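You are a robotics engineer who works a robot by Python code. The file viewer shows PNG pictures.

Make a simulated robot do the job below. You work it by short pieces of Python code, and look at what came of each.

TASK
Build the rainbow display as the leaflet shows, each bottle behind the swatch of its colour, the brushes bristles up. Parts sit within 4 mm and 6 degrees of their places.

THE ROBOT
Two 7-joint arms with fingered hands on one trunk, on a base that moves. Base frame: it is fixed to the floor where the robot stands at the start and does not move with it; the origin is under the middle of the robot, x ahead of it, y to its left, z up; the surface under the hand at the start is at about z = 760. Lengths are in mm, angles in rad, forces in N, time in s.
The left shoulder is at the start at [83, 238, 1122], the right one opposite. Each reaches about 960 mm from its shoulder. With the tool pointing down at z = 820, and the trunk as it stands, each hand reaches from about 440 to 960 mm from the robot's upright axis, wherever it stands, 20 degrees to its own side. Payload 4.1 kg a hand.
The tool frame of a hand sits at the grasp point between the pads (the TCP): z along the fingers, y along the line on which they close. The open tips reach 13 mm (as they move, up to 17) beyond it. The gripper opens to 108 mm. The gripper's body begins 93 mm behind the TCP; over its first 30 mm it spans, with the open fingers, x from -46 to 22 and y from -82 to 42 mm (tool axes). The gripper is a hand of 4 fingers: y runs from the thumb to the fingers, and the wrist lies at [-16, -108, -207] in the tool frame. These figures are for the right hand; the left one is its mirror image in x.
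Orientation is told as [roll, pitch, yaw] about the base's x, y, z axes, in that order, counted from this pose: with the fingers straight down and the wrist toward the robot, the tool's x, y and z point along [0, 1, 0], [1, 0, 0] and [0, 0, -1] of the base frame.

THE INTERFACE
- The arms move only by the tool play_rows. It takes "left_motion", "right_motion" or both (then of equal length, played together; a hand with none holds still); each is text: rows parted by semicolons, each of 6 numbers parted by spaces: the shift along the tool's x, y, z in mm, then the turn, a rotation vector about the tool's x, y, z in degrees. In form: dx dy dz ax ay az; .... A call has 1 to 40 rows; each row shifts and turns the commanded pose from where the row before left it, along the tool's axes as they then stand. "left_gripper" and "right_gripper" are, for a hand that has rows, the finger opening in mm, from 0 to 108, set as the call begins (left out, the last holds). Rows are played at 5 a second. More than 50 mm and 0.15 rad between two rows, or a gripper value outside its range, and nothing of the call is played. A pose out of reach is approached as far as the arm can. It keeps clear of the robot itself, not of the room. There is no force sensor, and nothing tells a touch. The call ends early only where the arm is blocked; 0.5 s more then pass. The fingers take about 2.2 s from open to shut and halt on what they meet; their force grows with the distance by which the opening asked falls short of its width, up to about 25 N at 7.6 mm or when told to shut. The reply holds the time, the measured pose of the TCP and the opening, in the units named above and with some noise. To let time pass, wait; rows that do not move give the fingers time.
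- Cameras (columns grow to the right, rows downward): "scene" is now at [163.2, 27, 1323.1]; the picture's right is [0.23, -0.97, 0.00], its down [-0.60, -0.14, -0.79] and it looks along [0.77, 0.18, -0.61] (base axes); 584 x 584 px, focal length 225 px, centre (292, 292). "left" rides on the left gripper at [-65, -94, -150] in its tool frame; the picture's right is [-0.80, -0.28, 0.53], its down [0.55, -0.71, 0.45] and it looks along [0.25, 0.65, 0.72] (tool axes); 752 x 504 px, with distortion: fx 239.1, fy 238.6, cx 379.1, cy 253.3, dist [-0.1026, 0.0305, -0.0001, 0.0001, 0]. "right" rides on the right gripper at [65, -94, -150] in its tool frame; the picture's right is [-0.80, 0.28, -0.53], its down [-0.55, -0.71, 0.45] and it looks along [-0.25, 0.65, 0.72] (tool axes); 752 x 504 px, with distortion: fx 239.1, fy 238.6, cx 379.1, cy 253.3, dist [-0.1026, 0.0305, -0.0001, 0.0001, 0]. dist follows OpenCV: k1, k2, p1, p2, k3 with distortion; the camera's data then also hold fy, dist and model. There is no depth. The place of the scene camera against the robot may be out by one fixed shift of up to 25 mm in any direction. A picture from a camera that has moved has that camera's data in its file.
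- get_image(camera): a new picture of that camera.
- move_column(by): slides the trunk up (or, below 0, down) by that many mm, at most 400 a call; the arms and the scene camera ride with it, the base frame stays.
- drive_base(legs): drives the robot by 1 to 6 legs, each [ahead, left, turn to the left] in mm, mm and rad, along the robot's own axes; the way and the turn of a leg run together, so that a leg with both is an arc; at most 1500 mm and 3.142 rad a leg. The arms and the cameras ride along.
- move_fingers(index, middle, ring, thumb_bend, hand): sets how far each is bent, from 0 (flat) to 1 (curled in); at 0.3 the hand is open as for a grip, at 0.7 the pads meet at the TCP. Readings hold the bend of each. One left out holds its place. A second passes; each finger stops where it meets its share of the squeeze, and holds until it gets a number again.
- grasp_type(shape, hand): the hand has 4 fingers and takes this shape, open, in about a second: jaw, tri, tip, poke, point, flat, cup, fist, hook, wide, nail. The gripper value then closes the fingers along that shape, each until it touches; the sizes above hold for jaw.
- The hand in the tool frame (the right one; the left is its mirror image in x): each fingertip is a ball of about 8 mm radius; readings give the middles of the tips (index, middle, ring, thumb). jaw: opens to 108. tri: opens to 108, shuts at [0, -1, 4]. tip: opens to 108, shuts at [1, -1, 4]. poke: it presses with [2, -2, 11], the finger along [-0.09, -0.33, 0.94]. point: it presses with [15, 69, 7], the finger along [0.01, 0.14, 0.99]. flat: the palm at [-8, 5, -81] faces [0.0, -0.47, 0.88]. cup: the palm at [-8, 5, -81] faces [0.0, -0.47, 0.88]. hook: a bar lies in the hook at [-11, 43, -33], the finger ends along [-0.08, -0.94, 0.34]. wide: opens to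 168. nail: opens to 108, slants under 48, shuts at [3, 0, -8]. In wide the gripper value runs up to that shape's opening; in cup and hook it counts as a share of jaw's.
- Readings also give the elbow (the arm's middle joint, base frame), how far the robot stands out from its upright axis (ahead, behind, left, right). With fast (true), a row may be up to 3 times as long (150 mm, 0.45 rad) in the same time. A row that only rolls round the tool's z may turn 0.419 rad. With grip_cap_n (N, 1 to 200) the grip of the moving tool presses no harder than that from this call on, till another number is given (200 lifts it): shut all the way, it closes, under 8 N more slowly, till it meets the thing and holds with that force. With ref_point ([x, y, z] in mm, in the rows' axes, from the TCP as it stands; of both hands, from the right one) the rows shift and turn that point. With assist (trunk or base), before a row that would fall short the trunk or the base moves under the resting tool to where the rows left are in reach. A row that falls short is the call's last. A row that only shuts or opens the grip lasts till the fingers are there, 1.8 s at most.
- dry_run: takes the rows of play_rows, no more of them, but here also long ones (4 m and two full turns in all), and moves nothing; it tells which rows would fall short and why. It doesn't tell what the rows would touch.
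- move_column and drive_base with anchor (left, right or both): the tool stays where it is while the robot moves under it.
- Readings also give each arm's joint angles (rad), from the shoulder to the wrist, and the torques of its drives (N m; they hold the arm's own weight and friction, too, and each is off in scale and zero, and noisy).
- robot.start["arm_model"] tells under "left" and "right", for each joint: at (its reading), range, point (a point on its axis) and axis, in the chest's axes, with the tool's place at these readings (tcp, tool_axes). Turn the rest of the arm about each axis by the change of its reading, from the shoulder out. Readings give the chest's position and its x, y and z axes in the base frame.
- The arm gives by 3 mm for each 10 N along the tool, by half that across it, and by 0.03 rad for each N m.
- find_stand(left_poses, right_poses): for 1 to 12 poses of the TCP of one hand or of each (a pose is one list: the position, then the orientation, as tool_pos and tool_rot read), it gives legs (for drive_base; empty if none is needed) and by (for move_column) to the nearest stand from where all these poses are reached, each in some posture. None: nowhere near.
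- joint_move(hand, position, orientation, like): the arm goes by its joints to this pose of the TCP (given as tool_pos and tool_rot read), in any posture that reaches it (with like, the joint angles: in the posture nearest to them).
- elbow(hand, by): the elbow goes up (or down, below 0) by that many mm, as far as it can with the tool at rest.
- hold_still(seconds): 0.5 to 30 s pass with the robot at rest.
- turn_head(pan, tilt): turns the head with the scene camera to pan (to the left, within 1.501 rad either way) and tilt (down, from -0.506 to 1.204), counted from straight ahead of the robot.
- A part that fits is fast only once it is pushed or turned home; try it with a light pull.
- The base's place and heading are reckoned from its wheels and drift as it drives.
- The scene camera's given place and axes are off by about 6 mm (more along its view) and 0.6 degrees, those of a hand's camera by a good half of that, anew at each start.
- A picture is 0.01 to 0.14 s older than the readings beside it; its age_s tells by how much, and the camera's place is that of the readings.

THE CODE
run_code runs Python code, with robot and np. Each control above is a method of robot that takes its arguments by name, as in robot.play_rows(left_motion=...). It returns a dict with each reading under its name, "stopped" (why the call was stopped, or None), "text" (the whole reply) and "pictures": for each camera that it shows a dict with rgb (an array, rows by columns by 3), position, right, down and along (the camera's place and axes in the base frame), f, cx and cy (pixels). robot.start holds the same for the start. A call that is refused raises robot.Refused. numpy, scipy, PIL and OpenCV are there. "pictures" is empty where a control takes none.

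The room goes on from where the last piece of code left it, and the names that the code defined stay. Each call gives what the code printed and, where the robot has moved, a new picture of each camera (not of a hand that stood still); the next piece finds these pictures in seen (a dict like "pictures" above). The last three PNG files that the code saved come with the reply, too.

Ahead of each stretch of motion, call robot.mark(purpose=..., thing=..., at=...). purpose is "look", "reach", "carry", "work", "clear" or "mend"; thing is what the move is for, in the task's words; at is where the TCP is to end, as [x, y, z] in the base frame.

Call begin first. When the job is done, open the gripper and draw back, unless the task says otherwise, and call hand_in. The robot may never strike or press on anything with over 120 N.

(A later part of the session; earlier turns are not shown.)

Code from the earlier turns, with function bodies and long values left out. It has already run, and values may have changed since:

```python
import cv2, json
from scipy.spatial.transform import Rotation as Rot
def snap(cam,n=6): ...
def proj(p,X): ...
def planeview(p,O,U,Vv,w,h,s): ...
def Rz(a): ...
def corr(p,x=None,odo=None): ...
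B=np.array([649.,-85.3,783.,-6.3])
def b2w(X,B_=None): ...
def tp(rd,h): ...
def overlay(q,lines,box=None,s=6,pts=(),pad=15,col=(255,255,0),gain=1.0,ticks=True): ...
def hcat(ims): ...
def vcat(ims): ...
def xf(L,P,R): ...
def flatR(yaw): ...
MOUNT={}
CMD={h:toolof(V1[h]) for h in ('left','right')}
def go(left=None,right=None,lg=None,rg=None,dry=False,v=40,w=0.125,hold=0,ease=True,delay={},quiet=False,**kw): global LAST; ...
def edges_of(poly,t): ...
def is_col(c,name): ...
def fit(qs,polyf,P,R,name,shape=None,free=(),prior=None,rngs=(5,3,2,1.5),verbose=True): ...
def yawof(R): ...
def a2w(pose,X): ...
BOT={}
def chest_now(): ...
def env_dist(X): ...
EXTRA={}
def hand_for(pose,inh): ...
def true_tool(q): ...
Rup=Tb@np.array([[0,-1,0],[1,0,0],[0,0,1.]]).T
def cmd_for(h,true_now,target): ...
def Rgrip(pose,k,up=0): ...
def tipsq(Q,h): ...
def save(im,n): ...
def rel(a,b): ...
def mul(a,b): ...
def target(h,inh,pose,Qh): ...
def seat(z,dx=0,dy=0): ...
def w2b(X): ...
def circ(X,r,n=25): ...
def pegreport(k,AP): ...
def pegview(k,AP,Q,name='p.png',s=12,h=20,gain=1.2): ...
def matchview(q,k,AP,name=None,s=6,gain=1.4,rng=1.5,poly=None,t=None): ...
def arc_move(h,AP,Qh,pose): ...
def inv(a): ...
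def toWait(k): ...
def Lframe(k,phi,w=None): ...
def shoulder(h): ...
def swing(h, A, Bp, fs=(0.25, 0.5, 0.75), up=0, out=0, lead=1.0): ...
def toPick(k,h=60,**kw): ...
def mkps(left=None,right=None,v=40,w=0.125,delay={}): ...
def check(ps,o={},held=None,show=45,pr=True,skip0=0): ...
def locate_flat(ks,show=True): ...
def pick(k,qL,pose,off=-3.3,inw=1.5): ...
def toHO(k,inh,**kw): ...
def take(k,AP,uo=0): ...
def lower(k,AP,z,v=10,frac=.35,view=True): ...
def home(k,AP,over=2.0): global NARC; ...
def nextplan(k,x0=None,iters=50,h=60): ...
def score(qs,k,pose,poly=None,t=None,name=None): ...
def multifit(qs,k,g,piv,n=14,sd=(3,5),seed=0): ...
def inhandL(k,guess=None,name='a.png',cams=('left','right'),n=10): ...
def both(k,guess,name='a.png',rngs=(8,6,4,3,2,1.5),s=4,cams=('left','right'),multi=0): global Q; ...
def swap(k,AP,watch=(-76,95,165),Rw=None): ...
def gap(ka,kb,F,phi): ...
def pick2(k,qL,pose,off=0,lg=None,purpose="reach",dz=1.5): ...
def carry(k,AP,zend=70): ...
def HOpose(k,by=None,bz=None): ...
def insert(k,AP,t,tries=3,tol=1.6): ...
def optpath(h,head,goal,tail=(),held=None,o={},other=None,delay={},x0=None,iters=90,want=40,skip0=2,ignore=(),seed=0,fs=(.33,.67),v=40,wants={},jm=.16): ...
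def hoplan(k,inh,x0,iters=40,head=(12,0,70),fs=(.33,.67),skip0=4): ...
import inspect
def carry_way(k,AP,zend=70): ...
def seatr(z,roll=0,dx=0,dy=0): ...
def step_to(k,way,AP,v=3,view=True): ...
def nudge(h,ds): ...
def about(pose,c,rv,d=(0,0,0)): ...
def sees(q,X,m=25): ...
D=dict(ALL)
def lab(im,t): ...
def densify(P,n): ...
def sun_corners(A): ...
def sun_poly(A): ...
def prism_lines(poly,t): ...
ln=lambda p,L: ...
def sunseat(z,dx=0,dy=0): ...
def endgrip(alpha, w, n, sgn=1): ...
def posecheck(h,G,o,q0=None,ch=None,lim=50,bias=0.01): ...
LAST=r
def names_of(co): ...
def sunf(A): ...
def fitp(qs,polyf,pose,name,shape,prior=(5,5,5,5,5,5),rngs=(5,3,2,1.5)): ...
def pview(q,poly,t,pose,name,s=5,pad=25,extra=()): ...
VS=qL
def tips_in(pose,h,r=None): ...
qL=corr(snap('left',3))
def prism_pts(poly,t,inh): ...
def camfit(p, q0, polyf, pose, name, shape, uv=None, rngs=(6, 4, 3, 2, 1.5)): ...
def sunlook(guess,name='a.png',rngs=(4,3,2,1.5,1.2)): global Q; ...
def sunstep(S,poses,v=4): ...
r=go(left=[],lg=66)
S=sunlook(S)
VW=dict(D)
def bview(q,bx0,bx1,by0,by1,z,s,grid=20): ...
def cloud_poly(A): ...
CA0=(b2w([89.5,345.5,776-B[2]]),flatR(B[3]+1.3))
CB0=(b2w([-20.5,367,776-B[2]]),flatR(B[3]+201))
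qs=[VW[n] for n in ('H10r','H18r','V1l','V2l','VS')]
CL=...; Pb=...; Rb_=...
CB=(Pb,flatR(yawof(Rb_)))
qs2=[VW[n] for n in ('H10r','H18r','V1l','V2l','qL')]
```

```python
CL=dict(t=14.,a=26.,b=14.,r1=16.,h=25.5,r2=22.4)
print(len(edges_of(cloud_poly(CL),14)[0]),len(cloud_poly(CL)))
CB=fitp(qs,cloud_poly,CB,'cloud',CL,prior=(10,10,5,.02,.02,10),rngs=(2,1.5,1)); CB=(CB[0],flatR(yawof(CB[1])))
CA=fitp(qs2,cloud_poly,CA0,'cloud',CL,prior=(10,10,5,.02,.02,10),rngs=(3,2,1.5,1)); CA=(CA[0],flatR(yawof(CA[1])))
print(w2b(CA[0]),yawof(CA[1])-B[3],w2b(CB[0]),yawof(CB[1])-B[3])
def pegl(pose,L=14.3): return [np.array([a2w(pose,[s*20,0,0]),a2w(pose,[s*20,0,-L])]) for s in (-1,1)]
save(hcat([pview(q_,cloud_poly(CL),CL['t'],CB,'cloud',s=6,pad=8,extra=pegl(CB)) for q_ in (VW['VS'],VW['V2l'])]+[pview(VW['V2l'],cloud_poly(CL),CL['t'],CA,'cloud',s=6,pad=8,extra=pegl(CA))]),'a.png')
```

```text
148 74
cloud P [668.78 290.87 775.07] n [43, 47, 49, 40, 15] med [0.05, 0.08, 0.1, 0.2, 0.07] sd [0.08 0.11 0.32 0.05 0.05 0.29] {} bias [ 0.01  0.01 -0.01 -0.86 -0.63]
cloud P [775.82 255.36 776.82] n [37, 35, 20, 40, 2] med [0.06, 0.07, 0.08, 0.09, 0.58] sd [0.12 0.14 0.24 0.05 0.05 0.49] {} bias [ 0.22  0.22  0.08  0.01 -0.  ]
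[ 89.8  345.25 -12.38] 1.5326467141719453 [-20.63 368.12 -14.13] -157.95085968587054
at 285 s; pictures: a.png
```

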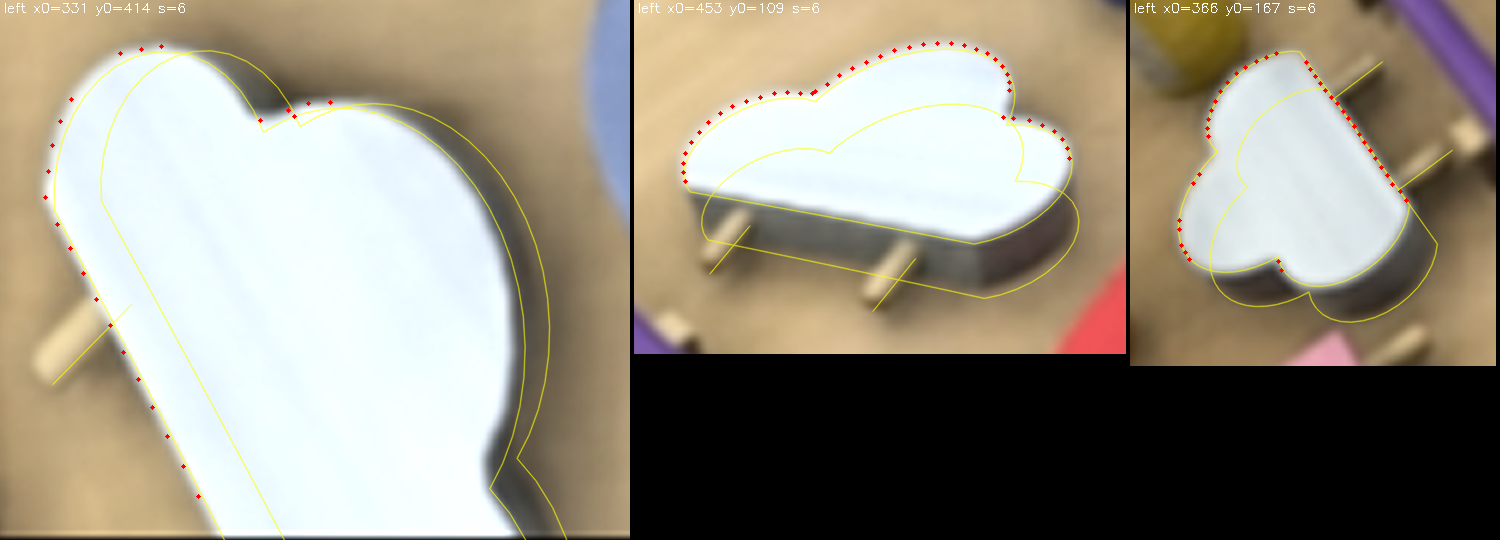

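```python
_is_col=is_col
def is_col(c,name):
    if name=='cloud': return (c[...,2]>0.86*c[...,0]-2)&(c[...,2]<1.35*c[...,0]+8)&(np.abs(c[...,1]-(c[...,0]+c[...,2])/2)<0.09*c[...,1]+4)
    if name=='any': return np.ones(c.shape[:-1],bool)
    return _is_col(c,name)
CB1=(CB[0]+[0,0,1.7],CB[1])
for fr in (('t',),):
    Pb,Rb_,c_=fit(qs,cloud_poly,*CB1,'cloud',shape=dict(CL,t=13),free=fr,prior=[10,10,5,.02,.02,10],rngs=(2.5,2,1.5,1))
    Pa,Ra_,c2=fit(qs2,cloud_poly,*CA,'cloud',shape=dict(CL,t=13),free=fr,prior=[10,10,5,.02,.02,10],rngs=(2.5,2,1.5,1))
CB=(Pb,flatR(yawof(Rb_))); CA=(Pa,flatR(yawof(Ra_)))
save(vcat([hcat([pview(q_,cloud_poly(CL),c_['t'],CB,'cloud',s=6,pad=8,extra=pegl(CB)) for q_ in (VW['VS'],VW['V2l'],VW['V1l'])]),hcat([pview(VW[n],cloud_poly(CL),c2['t'],CA,'cloud',s=s_,pad=8,extra=pegl(CA)) for n,s_ in (('V2l',7),('qL',4),('H10r',8))])]),'a.png')
```

```text
cloud P [668.6  290.55 776.18] n [74, 59, 49, 72, 40] med [0.08, 0.11, 0.31, 0.15, 0.36] sd [0.06 0.09 0.15 0.05 0.05 0.27] {'t': 13.21} bias [ 0.01 -0.    0.09 -0.2  -0.53]
cloud P [775.46 255.37 777.1 ] n [75, 77, 60, 63, 29] med [0.12, 0.1, 0.16, 0.26, 0.18] sd [0.12 0.12 0.2  0.05 0.05 0.39] {'t': 13.16} bias [0.05 0.07 0.   0.02 0.7 ]
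at 285 s; pictures: a.png
```

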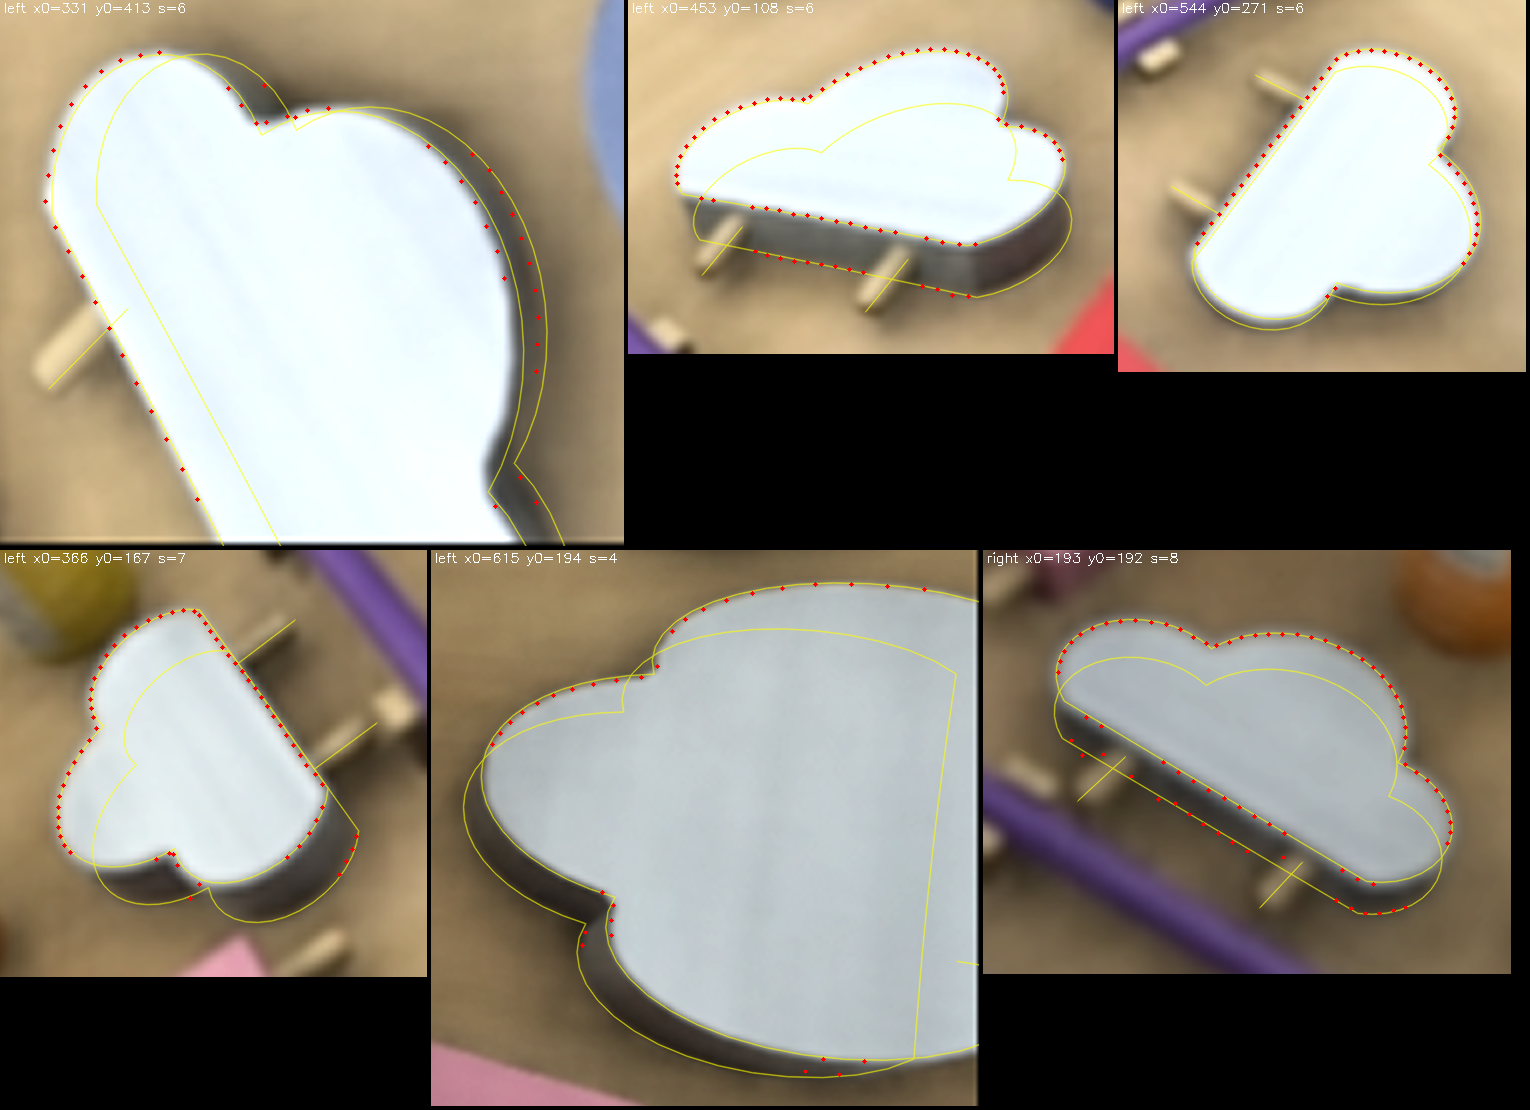

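```python
CL['t']=13.2
def pinch(pf,pt,z,xt=5.5,h='left'):
    pf=np.array(pf,float); pt=np.array(pt,float); L=np.linalg.norm(pf-pt); s=1 if h=='left' else -1
    F=np.array([0,L/2,4.2]); T=np.array([s*xt,-L/2,3.0]); d=(F-T)/np.linalg.norm(F-T)
    R=Rot.align_vectors([(pf-pt)/L,np.array(z,float)],[d,[0,0,1]],weights=[np.inf,1])[0].as_matrix()
    return (pf+pt)/2-R@(F+T)/2,R
def lean(al): a=np.radians(al); return [0,np.cos(a),-np.sin(a)]
CG1=pinch((-46.6,-1.8,14),(48.5,-1.8,14),lean(0))
CG2=pinch((46.4,-3.8,16.5),(-48.5,-2.6,15.5),lean(20))
def cseat(side,z,dx=0,dy=0): return b2w([-32+dx,side*112+dy,z]),Rup
def flatat(bx,by,yaw,z=776.5): return b2w([bx,by,z-B[2]]),flatR(B[3]+yaw)
EXTRA['brushes']=((12,238,-20),(72,398,-1)); EXTRA['cloudA']=((75,303,-20),(138,388,-6))
CB2=flatat(-45,490,-45)
ch=chest_now()
print('B first'); q=posecheck('left',mul(CB,CG1),94)
print('B down');  
for f in (.33,.66,1):
    q=posecheck('left',mul((CB[0]+(CB2[0]-CB[0])*f+[0,0,20*(f<1)],flatR(yawof(CB[1])+113*f)),CG1),80,q)
print('turn')
for d in (-45,-90,-135):
    g_=mul(CB2,CG1); q=posecheck('left',(g_[0]+[0,0,35],Rz(d)@g_[1]),94,q)
print('B second'); q=posecheck('left',mul(CB2,CG2),94,q)
print('right seat'); 
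g_=mul(cseat(-1,0),CG2); q2=posecheck('left',g_,80,np.array(LAST['left_joint angles'])); print(w2b(g_[0]),w2b(g_[0]+g_[1]@[-68,-102,-159]))
print('left seat'); q2=posecheck('left',mul(cseat(1,0),CG2),80,q2)
```

```text
B first
  q [ 0.56  1.08 -1.04  2.09  1.05 -0.73 -0.08] ep 0.0 elbow [ 428.  661. 1067.] {'blue': (42, 19), 'table': (0, 15), 'brushes': (-7, 10)}
B down
  q [ 0.29  0.99 -0.82  2.21  0.46 -1.01  0.68] ep 0.0 elbow [ 363.  663. 1008.] {'blue': (38, 19), 'table': (20, 15), 'brushes': (4, 10)}
  q [ 0.19  0.8  -0.71  2.21  0.12 -1.44  1.15] ep 0.0 elbow [335. 621. 947.] {'blue': (39, 18), 'table': (20, 15), 'brushes': (28, 0)}
  q [ 0.18  0.59 -0.62  2.05 -0.08 -1.81  1.52] ep 0.0 elbow [334. 559. 901.] {'blue': (33, 27), 'table': (0, 15)}
turn
  q [ 0.14  0.94 -0.62  2.23  0.27 -1.27  1.03] ep 0.0 elbow [321. 664. 987.] {'table': (35, 15)}
  q [ 0.33  1.27 -0.81  2.15  0.92 -0.69  0.25] ep 0.0 elbow [ 358.  715. 1104.] {'table': (35, 15), 'brushes': (40, 0)}
  q [ 0.66  1.27 -0.96  1.9   1.85 -0.91 -1.02] ep 0.0 elbow [ 426.  693. 1143.] {'table': (35, 15), 'brushes': (34, 10)}
B second
  q [ 0.93  0.89 -1.15  1.4   1.92 -1.67 -1.54] ep 0.0 elbow [ 533.  575. 1101.] {'purple': (45, 26), 'table': (-6, 10)}
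right seat
  q [ 0.6  -0.04 -1.47  1.32 -0.83 -0.83  0.29] ep 0.0 elbow [420. 286. 902.] {'table': (5, 24), 'base': (1, 0), 'rainbow': (19, 10)}
[ -39.52 -111.02   14.65] [-211.72   -9.11   -1.8 ]
left seat
  q [ 0.48  0.53 -1.43  1.81 -0.92 -0.73  0.35] ep 0.0 elbow [421. 506. 918.] {'table': (5, 24), 'base': (1, 0), 'rainbow': (12, 10)}
at 285 s; pictures: none, as the robot has not moved
```

```python
def cambox(h,P,R,hw=21,d=23):
    t,M=MOUNT[h]; C=np.array([[a*hw,b*hw,c] for a in (-1,1) for b in (-1,1) for c in (0,-d)]); X=(C@M.T+t)@R.T+P
    return [X[[0,2,6,4,0]],X[[1,3,7,5,1]]]+[X[[i,i+1]] for i in (0,2,4,6)]
print(MOUNT['left'])
ims=[]
qs_=corr(snap('scene',3))
for q_,h,tl in ((VW['V0s'],'left',true_tool(VW['V0l'])),(VW['V0s'],'right',true_tool(VW['V0r'])),(VW['V1s'],'left',true_tool(VW['V1l'])),(qs_,'right',tp(LAST,'right'))):
    L=cambox(h,*tl); c=np.vstack([proj(q_,l) for l in L]).mean(0); print(h,c)
    ims.append(overlay(q_,L,box=(int(c[0]-45),int(c[1]-45),int(c[0]+45),int(c[1]+45)),s=5,gain=1.6))
save(hcat(ims),'a.png')
save(hcat([bview(VW['H10r'],-220,-100,-60,300,767,2.4),bview(VW['V1r'],-220,-100,-60,300,767,2.4)]),'p.png')
```

```text
(array([ -65. ,  -94. , -150.4]), array([[-0.8 ,  0.55,  0.25],
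       [-0.28, -0.71,  0.65],
       [ 0.53,  0.45,  0.72]]))
left [122.02 170.99]
right [344.07 197.55]
left [-92.59 120.07]
right [413.25 224.63]
at 285 s; pictures: a.png, p.png
```

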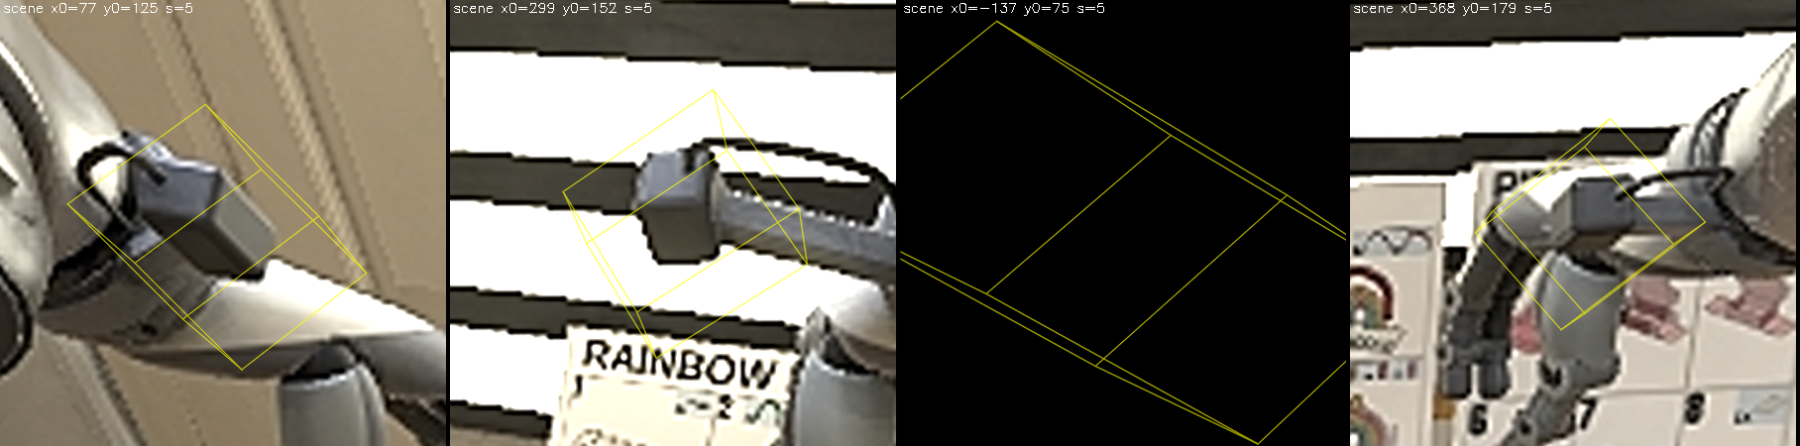

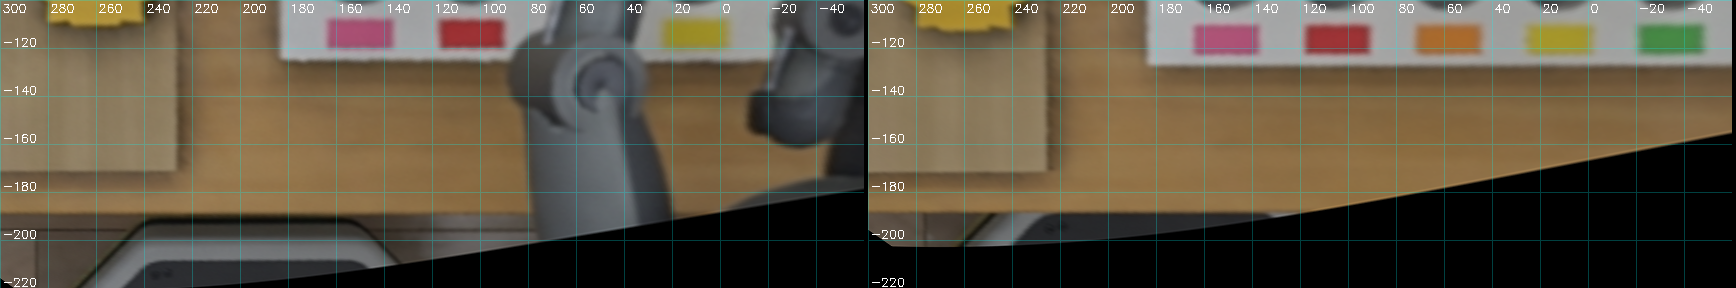

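```python
src=inspect.getsource(env_dist).replace("(-178,-1500,-700),(450,700,-18)","(-188,-1500,-700),(450,700,-19.5)"); exec(src); ENV_SRC=src
def hand_spheres(h,o):
    s=[]
    for x in (9,-10): s+=[(x,o/2+7,3,7),(x,o/2*.92+16,-15,9),(x,o/2*.72+27,-40,11),(x,o/2*.4+24,-65,11),(x,22,-88,14)]
    s+=[(-27,-5,-62,8),(-28,12,-42,10),(-28,28,-48,11),(-28,26,-68,11),(-28,22,-88,14)]
    s+=[(-o/16,-o/2-7,3,7),(-o/20,-o/2-18,-14,10),(0,-o/2*.7-28,-38,13),(0,-o/2*.4-40,-65,18),(0,-48,-92,21),(-13,0,-112,36),(-14,-45,-135,40),(-16,-75,-165,45),(-16,-108,-207,55),(68,-102,-159,21),(35,-100,-170,15)]
    s=np.array(s,float)
    if h=='left': s[:,0]*=-1
    return s
P,R=CMD['left']; GB=mul(CB,CG1); CANDS=[]
for x0 in ([20,0,10,0,40,10,20,0],[60,-20,20,0,80,10,20,0]):
    CANDS.append(optpath('left',[(P+R@[0,0,-22]+[0,0,3],R),(P+R@[0,0,-40]+Rz(B[3])@[0,12,14],R)],(GB[0]+[0,0,120],GB[1]),[(GB[0]+[0,0,55],GB[1])],o={'left':94},iters=60,x0=x0,wants={'left-blue':35,'left-rainbow':25,'left-sun':20},skip0=3))
```

```text
x [-7.0, -18.0, 16.0, -41.0, 75.0, -13.0, 3.0, -49.0] cost 47.5
19 clear: {'left-rainbow': (25, 5, 0), 'left-sun': (25, 3, 5), 'left-brushes': (42, 18, 5)} {'left': (0.16, 'j', 4, 'row', 5)} {'left': [0.69, 1.18, -1.1, 2.19, 1.11, -0.72, 0.02]}
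19 rows: every row is in reach
x [7.0, -7.0, 70.0, 81.0, 36.0, -15.0, 60.0, 20.0] cost 47.3
21 clear: {'left-sun': (22, 7, 5), 'left-brushes': (42, 20, 5)} {'left': (0.16, 'j', 4, 'row', 10)} {'left': [0.25, 0.62, -0.31, 2.16, 1.02, -1.45, -0.36]}
21 rows: every row is in reach
at 285 s; pictures: scene
```

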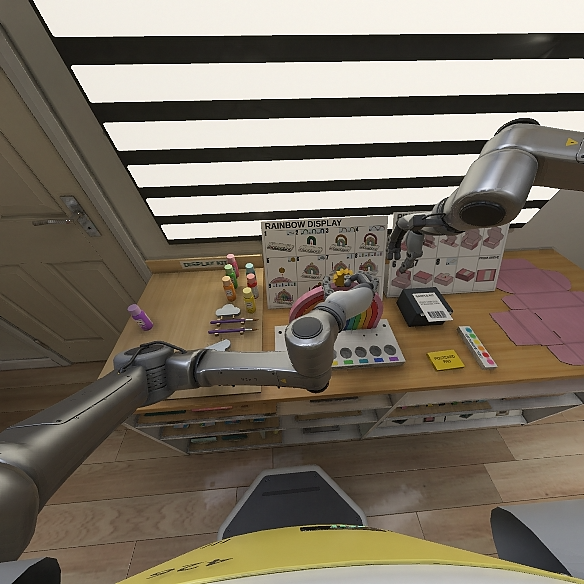

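```python
a,b,x=CANDS[0]
robot.mark(purpose="reach",thing="cloud",at=GB[0].tolist())
r=go(**a,lg=95); print(r['left_fingertips'])
def flatcloud(guess,prior=(10,10,3,.02,.02,5),s=5,name='a.png'):
    global qL
    qL=corr(snap('left',3)); C=fitp([qL],cloud_poly,guess,'cloud',CL,prior=prior); C=(C[0],flatR(yawof(C[1])))
    print('  moved',(C[0]-guess[0]).round(1),round(yawof(C[1])-yawof(guess[1]),1)); save(pview(qL,cloud_poly(CL),CL['t'],C,'cloud',s=s,extra=pegl(C)),name); return C
C1=flatcloud(CB)
```

```text
left t 289.0 pos [652.  287.2 837.3] err [-0.23  0.3   0.72] rot err [-0.15 -0.16  0.16] w 95.6 elbow [441.0, 675.2, 1117.8] q [ 0.68  1.18 -1.09  2.2   1.08 -0.74  0.04]
[[-9.3, 54.9, 4.9], [9.3, 54.6, 4.1], [26.8, -8.1, -60.7], [6.5, -54.8, 2.1]]
cloud P [668.08 290.17 777.52] n [79] med [0.07] sd [0.37 0.31 0.99 0.05 0.05 0.35] {} bias [0.08]
  moved [-0.5 -0.4  1.3] -0.1
at 289 s; pictures: scene, left, a.png
```

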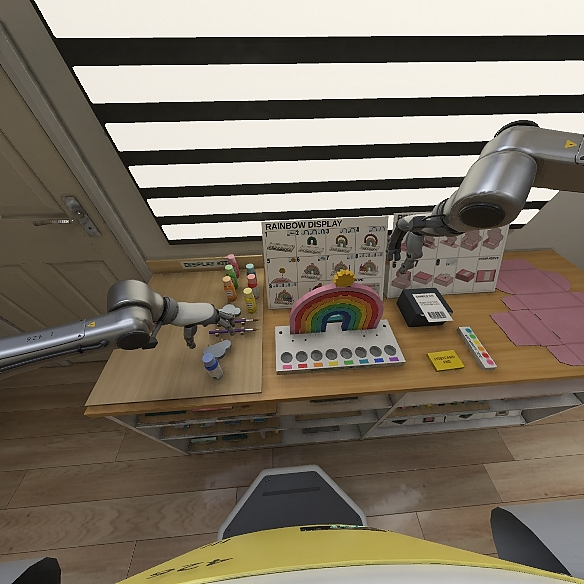

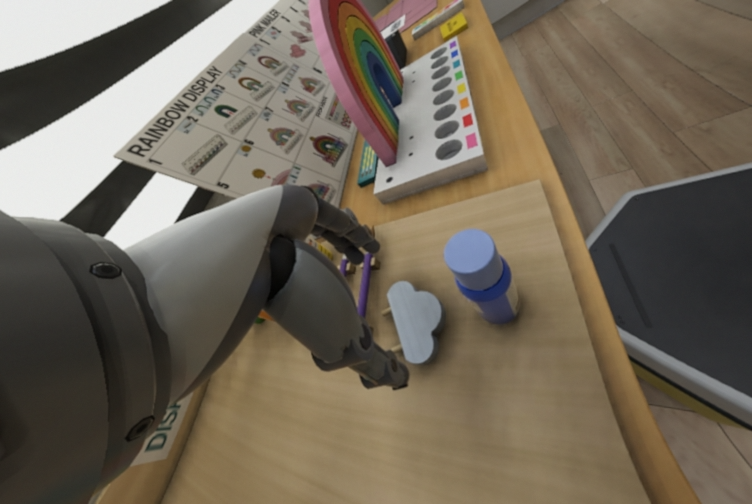

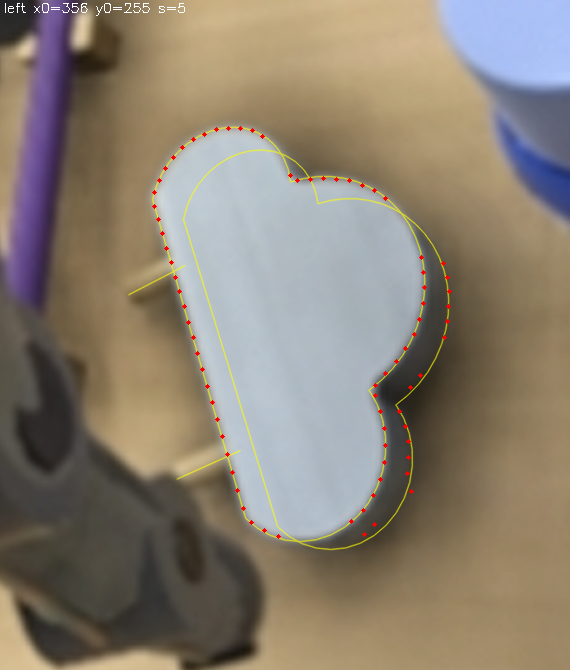

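```python
def descend(G_,q_,h='left',v=11,up=25,dz=0,dirn=None,**kw):
    T=true_tool(q_); d=np.array([0,0,1.]) if dirn is None else dirn
    way=[cmd_for(h,T,(G_[0]+up*d,G_[1])),cmd_for(h,T,(G_[0]+[0,0,dz],G_[1]))]
    r=go(**{h:way},v=v,**kw); print(r[h+'_joint torques']); return r
VB=qL
r=descend(mul(C1,CG1),qL,dz=-.3)
C2=flatcloud(C1,prior=(5,5,2,.02,.02,5)); t=tips_in(C2,'left'); print(t.round(1))
if t[[0,1,3],1].min()>-4.5 and abs(t[:2,2].mean()-14)<3.5:
    r=go(left=[],lg=0); print(r['left_fingertips'])
    qL=corr(snap('left',3)); C3=fitp([qL],cloud_poly,C2,'cloud',CL,prior=(5,5,2,2,2,8),rngs=(7,4,3,2,1.5)); print(tips_in(C3,'left').round(1))
    save(pview(qL,cloud_poly(CL),CL['t'],C3,'cloud',s=5,extra=pegl(C3)),'a.png')
```

```text
left t 290.9 pos [653.7 286.8 780.7] err [ 0.78 -1.08  1.22] rot err [-0.15 -0.55  0.44] w 94.8 elbow [438.1, 666.2, 1081.1] q [ 0.61  1.1  -1.13  2.09  1.01 -0.67 -0.02]
[13.14, 11.2, 8.42, 3.52, -0.75, 0.51, -0.06]
cloud P [669.79 290.28 775.68] n [69] med [0.15] sd [0.35 0.3  0.67 0.05 0.05 0.44] {} bias [-0.01]
  moved [ 1.7  0.1 -1.8] -0.1
[[-54.6  -1.1  22.2]
 [-52.5  -2.1   3. ]
 [ 11.8 -65.7  -9.4]
 [ 55.9  -1.9  13.4]]
left t 291.6 pos [654.  286.9 780.8] err [ 1.08 -0.98  1.32] rot err [ 0.19 -0.49  0.43] w 79.9 elbow [438.1, 666.2, 1081.1] q [ 0.61  1.1  -1.13  2.09  1.01 -0.68 -0.02]
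[[-8.3, 47.5, 4.5], [8.7, 48.7, 3.3], [26.8, -8.1, -60.7], [5.9, -50.5, 2.2]]
cloud P [669.58 290.7  776.06] n [74] med [0.14] sd [0.57 0.49 0.93 0.78 1.   0.53] {} bias [-0.06]
[[-47.6  -0.7  21.3]
 [-47.7  -1.9   4.2]
 [ 10.6 -65.5 -10.4]
 [ 51.2  -2.3  13.3]]
at 292 s; pictures: scene, left, a.png
```

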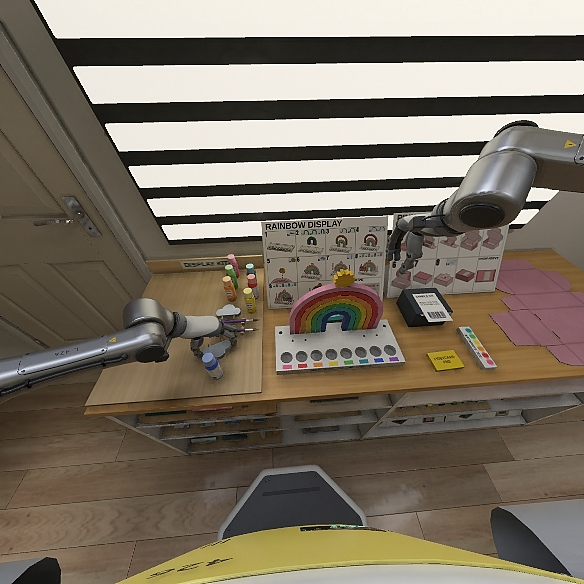

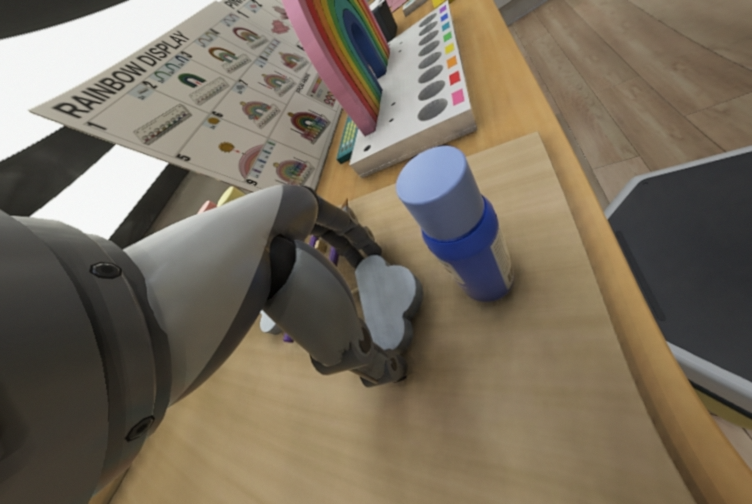

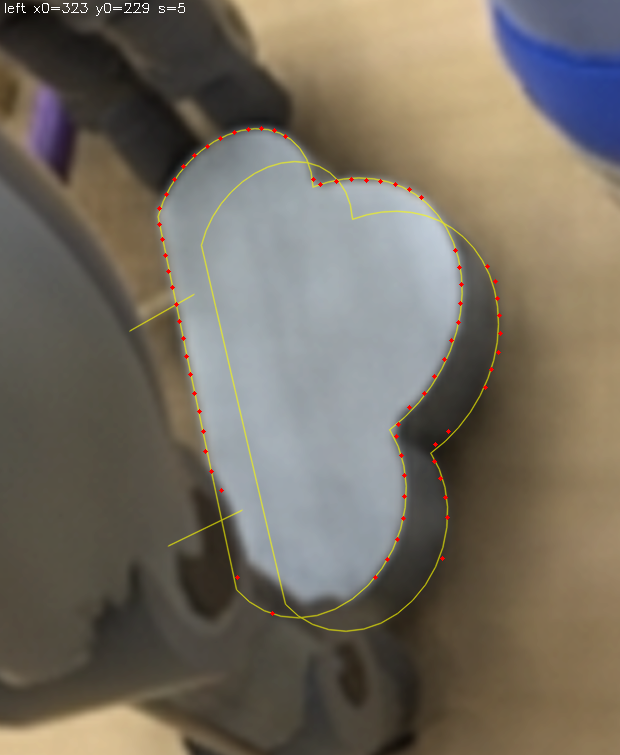

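```python
INC=rel(true_tool(qL),C3)
P,R=CMD['left']; G2=hand_for((CB2[0]+[0,0,C3[0][2]-CB2[0][2]],CB2[1]),INC); G2=(G2[0]+[0,0,P[2]+2.5-G2[0][2]],Rz(yawof(CB2[1])-yawof(C3[1]))@R)
print(G2[0],np.degrees(Rot.from_matrix(G2[1]@R.T).as_rotvec()))
def turn_way(A,Bp,ang,fs,lift):
    return [(A[0]+(Bp[0]-A[0])*f+[0,0,l],Rz(ang*g)@A[1]) for (f,g),l in zip(fs,lift)]
ang=np.degrees(Rot.from_matrix(G2[1]@R.T).as_rotvec())[2]
way=turn_way((P,R),G2,ang,[(0,0),(.3,.2),(.7,.6),(1,1),(1,1)],[14,26,26,12,0])
b,mm=check(mkps(left=way,v=25),{'left':80},('left',prism_pts(cloud_poly(CL),13.2,INC))); go(left=way,v=25,dry=True)
if b['left-blue'][0]>20 and b['held-blue'][0]>15 and mm['left'][0]>.08:
    robot.mark(purpose="carry",thing="cloud",at=G2[0].tolist())
    r=go(left=way,v=25); print(r['left_joint torques'],r['left_fingertips'])
    r=go(left=[],lg=96)
    C4=flatcloud(mul(tp(LAST,'left'),INC),prior=(5,5,3,1,1,5)); print(tips_in(C4,'left').round(1),w2b(C4[0]))
```

```text
[668.34 401.63 781.98] [  0.   -0.  113.1]
19 clear: {'left-blue': (35, 18, 27), 'left-table': (2, 18, 15), 'left-brushes': (9, 4, 5), 'held-blue': (33, 0, 25), 'held-table': (0, 18, 80), 'held-brushes': (11, 6, 124)} {'left': (0.19, 'j', 6, 'row', 17)} {'left': [0.22, 0.67, -0.7, 2.07, -0.01, -1.8, 1.62]}
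19 rows: every row is in reach
left t 295.9 pos [668.1 399.9 782.8] err [-0.24 -1.73  0.82] rot err [ 0.27 -0.11  0.2 ] w 73.7 elbow [343.7, 583.8, 921.4] q [ 0.22  0.66 -0.7   2.08 -0.03 -1.82  1.62]
[12.32, 8.04, 6.4, 6.72, -1.51, 0.03, 0.01] [[-10.4, 45.8, 4.3], [10.3, 43.9, 4.3], [27.5, -3.6, -70.6], [5.5, -46.4, 2.7]]
left t 297.4 pos [668.2 399.7 783.2] err [-0.14 -1.93  1.22] rot err [ 0.19 -0.19  0.2 ] w 96.0 elbow [343.7, 583.8, 921.4] q [ 0.22  0.66 -0.7   2.08 -0.03 -1.82  1.62]
cloud P [660.41 414.31 776.28] n [89] med [0.11] sd [0.24 0.62 0.84 0.71 0.8  0.41] {} bias [0.04]
  moved [ 1.8  1.4 -1.5] -0.4
[[-52.6  -3.7  21.3]
 [-52.5  -4.1   3.9]
 [ 12.7 -66.2  -9.8]
 [ 58.2  -3.4  13.6]] [-43.25 489.76 -12.91]
at 297 s; pictures: scene, left, a.png
```

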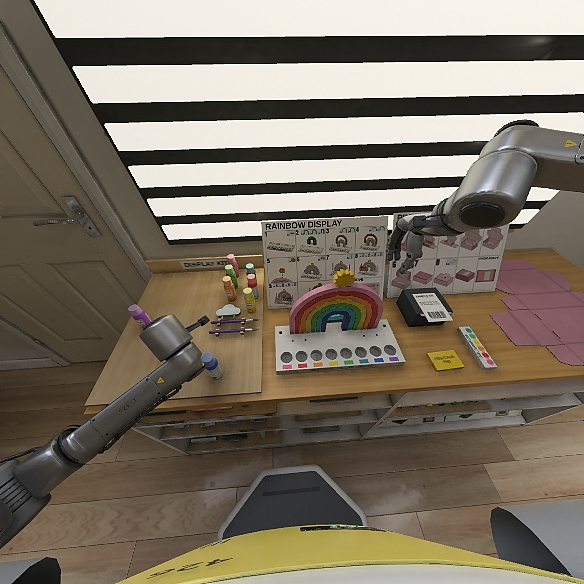

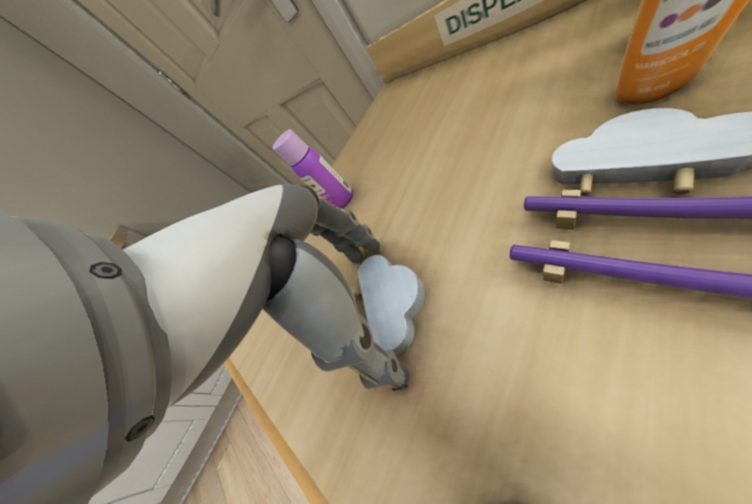

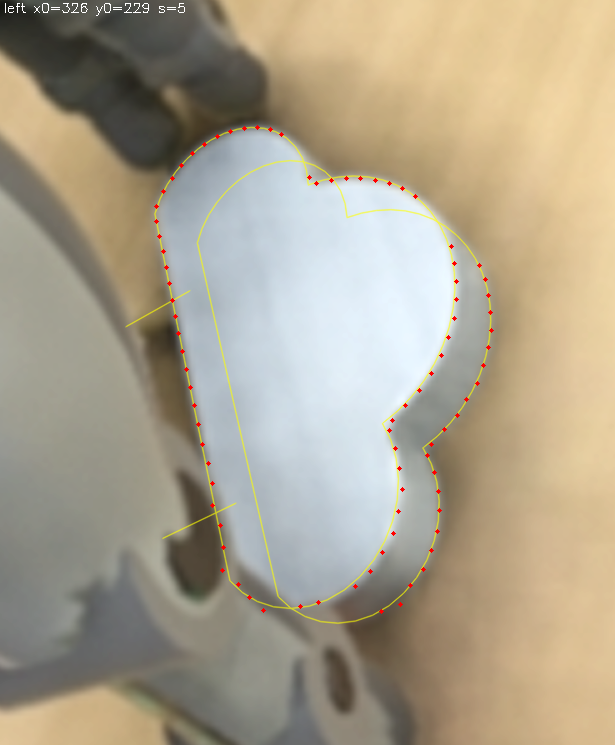

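```python
VC=qL
CAv=fitp([VC],cloud_poly,CA,'cloud',CL,prior=(4,4,2,.02,.02,3),rngs=(5,3,2,1.5)); print(CAv[0]-CA[0])
def pegc(pose,L=14.3,r_=2.5):
    th=np.linspace(0,2*np.pi,24); return [a2w(pose,np.c_[s*20+r_*np.cos(th),r_*np.sin(th),0*th-l]) for s in (-1,1) for l in (0,L)]
save(overlay(VC,xf(prism_lines(cloud_poly(CL),13.2),*CAv)+pegc(CAv),box=(540,100,752,230),s=8),'p.png')
P,R=CMD['left']; G3=mul(C4,CG2); zt=G3[1][:,2]
ang=-180
mid=[(P+[0,0,16],R)]
dR=Rot.from_matrix(G3[1]@(Rz(ang)@R).T).as_rotvec()
for f,l in ((.12,34),(.4,45),(.7,50),(1,42)):
    mid.append((P+(G3[0]-P)*f+[0,0,l],Rot.from_rotvec(dR*f**2).as_matrix()@Rz(ang*f)@R))
way=mid
EXTRA['cloudB']=((-75,450,-20),(0,525,-6))
b,mm=check(mkps(left=way,v=30,w=.14),{'left':96},skip0=2); go(left=way,v=30,w=.14,dry=True); print(np.degrees(dR))
```

```text
cloud P [775.12 255.67 776.79] n [80] med [0.1] sd [0.51 0.16 0.52 0.05 0.05 0.24] {} bias [-0.14]
[-0.35  0.3  -0.31]
Traceback (most recent call last):
  File "code151", line 5, in <module>
    save(overlay(VC,xf(prism_lines(cloud_poly(CL),13.2),*CAv)+pegc(CAv),box=(540,100,752,230),s=8),'p.png')
                                                              ~~~~^^^^^
  File "code151", line 4, in pegc
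    th=np.linspace(0,2*np.pi,24); return [a2w(pose,np.c_[s*20+r_*np.cos(th),r_*np.sin(th),0*th-l]) for s in (-1,1) for l in (0,L)]
                                          ~~~^^^^^^^^^^^^^^^^^^^^^^^^^^^^^^^^^^^^^^^^^^^^^^^^^^^^^
  File "code20", line 7, in a2w
    def a2w(pose,X): return pose[0]+pose[1]@np.asarray(X,float)
                                    ~~~~~~~^~~~~~~~~~~~~~~~~~~~
ValueError: matmul: Input operand 1 has a mismatch in its core dimension 0, with gufunc signature (n?,k),(k,m?)->(n?,m?) (size 24 is different from 3)
at 297 s; pictures: none, as the robot has not moved
```

```python
def pegc(pose,L=14.3,r_=2.5):
    th=np.linspace(0,2*np.pi,24); return xf([np.c_[s*20+r_*np.cos(th),r_*np.sin(th),0*th-l] for s in (-1,1) for l in (0,L)],*pose)
save(overlay(VC,xf(prism_lines(cloud_poly(CL),13.2),*CAv)+pegc(CAv),box=(540,100,752,230),s=8),'p.png')
P,R=CMD['left']; G3=mul(C4,CG2); zt=G3[1][:,2]
ang=-180
mid=[(P+[0,0,16],R)]
dR=Rot.from_matrix(G3[1]@(Rz(ang)@R).T).as_rotvec()
for f,l in ((.12,34),(.4,45),(.7,50),(1,42)):
    mid.append((P+(G3[0]-P)*f+[0,0,l],Rot.from_rotvec(dR*f**2).as_matrix()@Rz(ang*f)@R))
way=mid
EXTRA['cloudB']=((-75,450,-20),(0,525,-6))
b,mm=check(mkps(left=way,v=30,w=.14),{'left':96},skip0=2); go(left=way,v=30,w=.14,dry=True); print(np.degrees(dR))
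```

```text
26 clear: {'left-table': (32, 2, 15), 'left-brushes': (44, 16, 5), 'left-cloudB': (19, 2, 15)} {'left': (0.17, 'j', 6, 'row', 0)} {'left': [0.95, 0.93, -1.1, 1.47, 1.96, -1.73, -1.49]}
26 rows: every row is in reach
[15.17 12.84 -0.01]
at 297 s; pictures: scene, p.png
```

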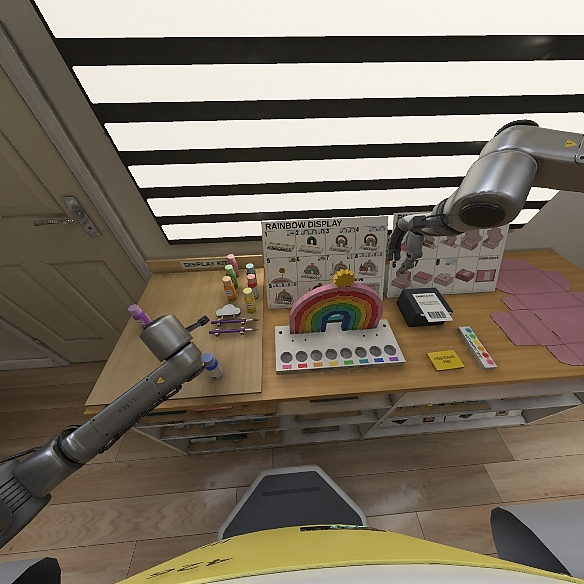

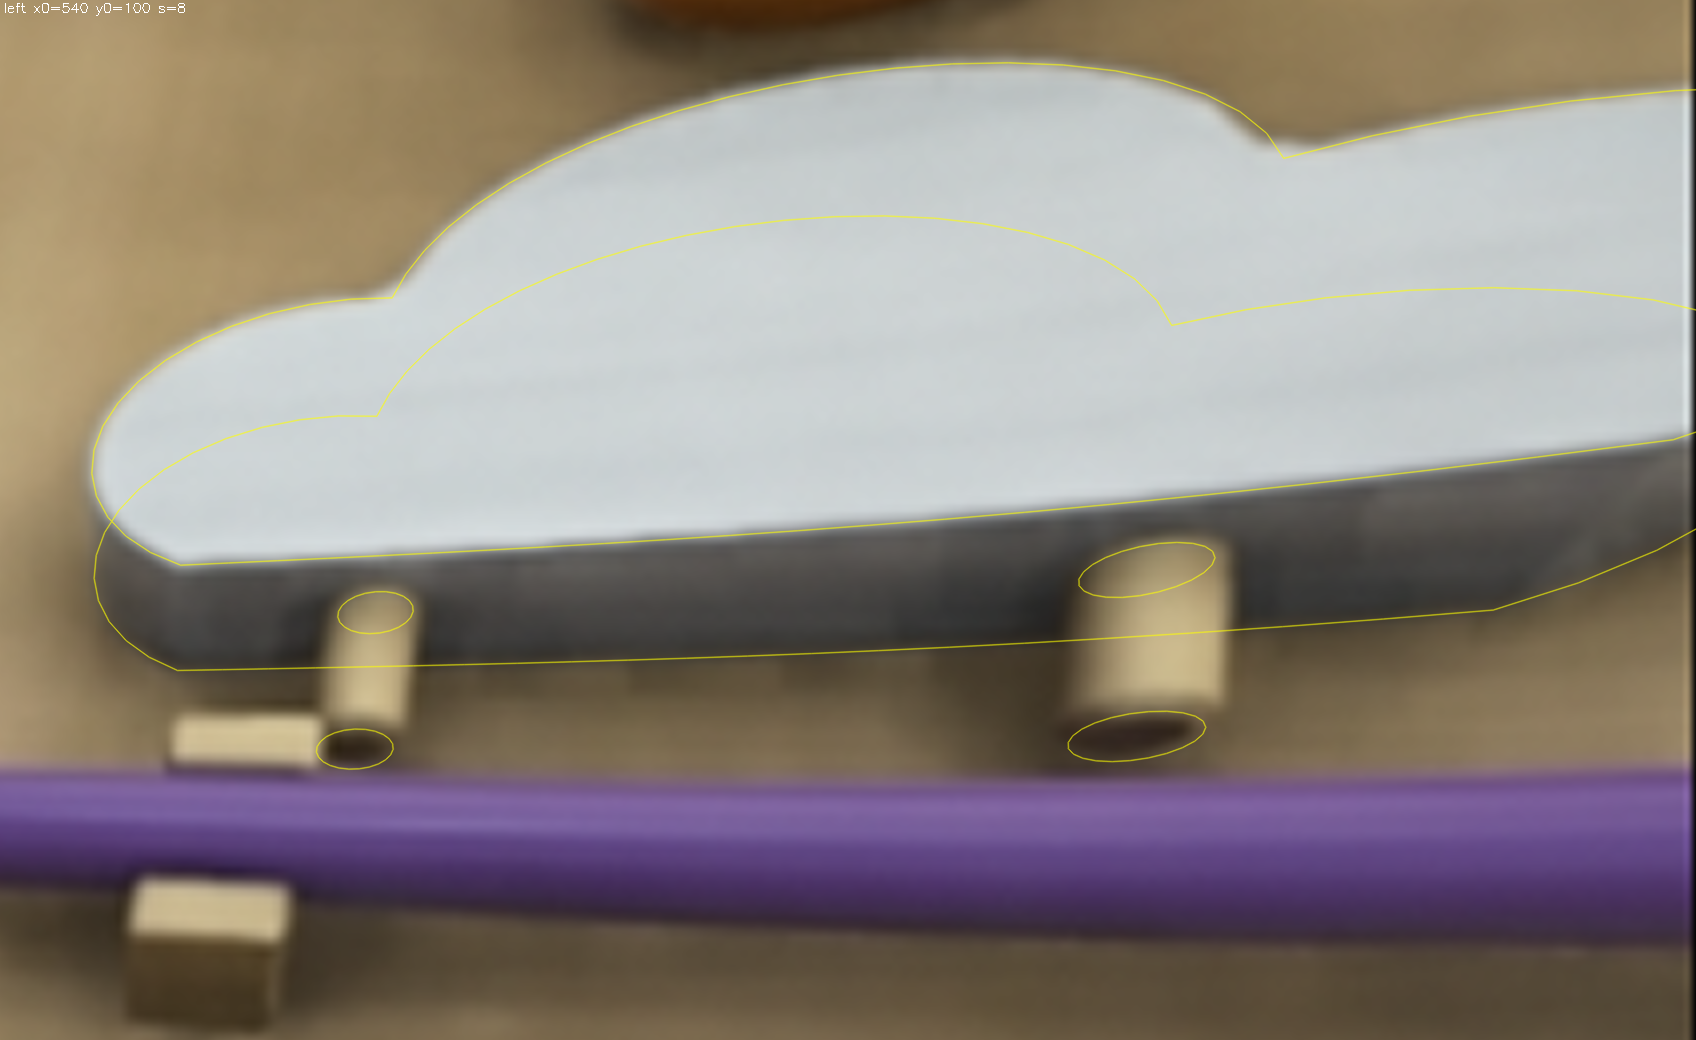

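```python
robot.mark(purpose="reach",thing="cloud",at=G3[0].tolist())
r=go(left=way,v=30,w=.14); print(r['left_fingertips'])
C5=flatcloud(C4)
```

```text
left t 303.2 pos [669.9 402.9 826. ] err [-0.25 -0.43  0.19] rot err [ 0.18 -0.2   0.46] w 95.9 elbow [528.0, 592.7, 1110.6] q [ 0.92  0.93 -1.04  1.51  1.93 -1.74 -1.45]
[[-8.8, 54.8, 4.2], [10.3, 56.3, 4.4], [26.6, -7.0, -59.5], [6.6, -55.1, 2.5]]
cloud P [659.56 411.99 775.61] n [46] med [0.05] sd [0.43 0.47 1.23 0.05 0.05 0.41] {} bias [0.08]
  moved [-0.8 -2.3 -0.7] 0.3
at 303 s; pictures: scene, left, a.png
```

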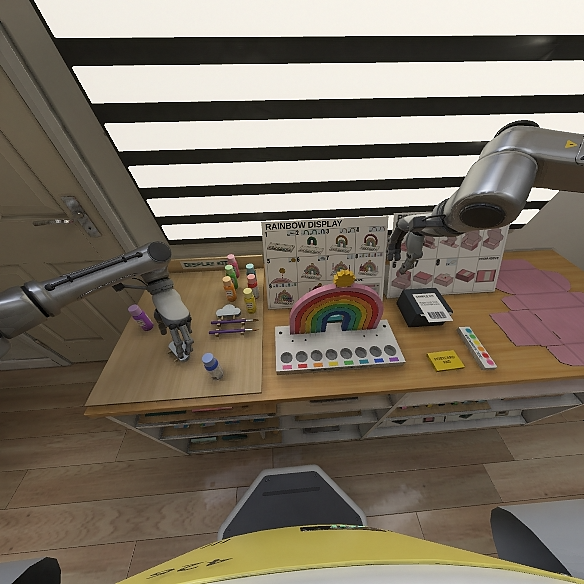

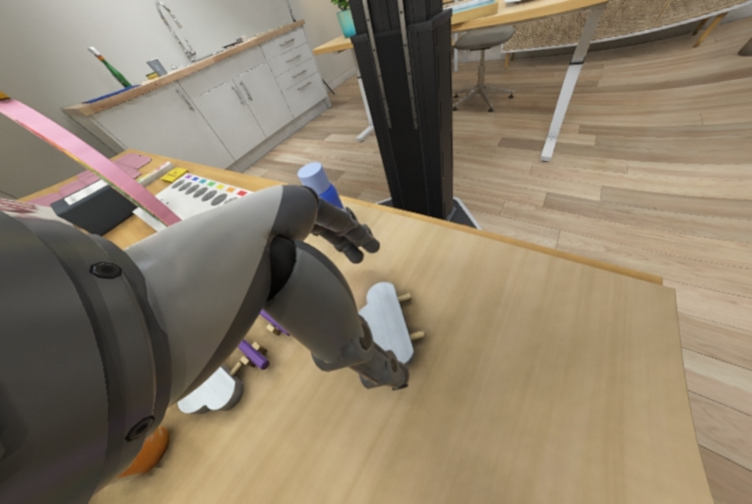

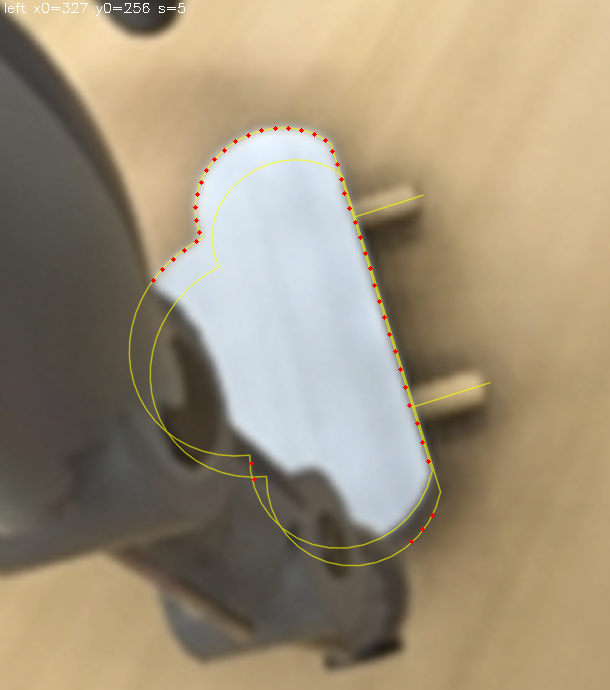

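```python
r=descend(mul(C5,CG2),qL,dz=0.3,up=20)
C6=flatcloud(C5,prior=(5,5,2,.02,.02,5)); t=tips_in(C6,'left'); print(t.round(1))
```

```text
left t 304.9 pos [670.6 400.  784.5] err [-0.79 -1.3   1.29] rot err [-0.07  0.06  0.21] w 95.4 elbow [529.2, 577.5, 1088.7] q [ 0.89  0.87 -1.06  1.42  1.88 -1.72 -1.52]
[19.88, 9.45, 8.41, 2.08, -0.21, -0.11, 0.01]
cloud P [653.07 405.05 762.7 ] n [53] med [0.15] sd [0.59 0.73 1.63 0.05 0.05 0.43] {} bias [-0.98]
  moved [ -6.5  -6.9 -12.9] 0.1
[[ 44.7 -21.4   8.6]
 [ 45.  -15.3  25.4]
 [-21.  -68.4  59.7]
 [-65.9 -16.6  16.6]]
at 305 s; pictures: scene, left, a.png
```

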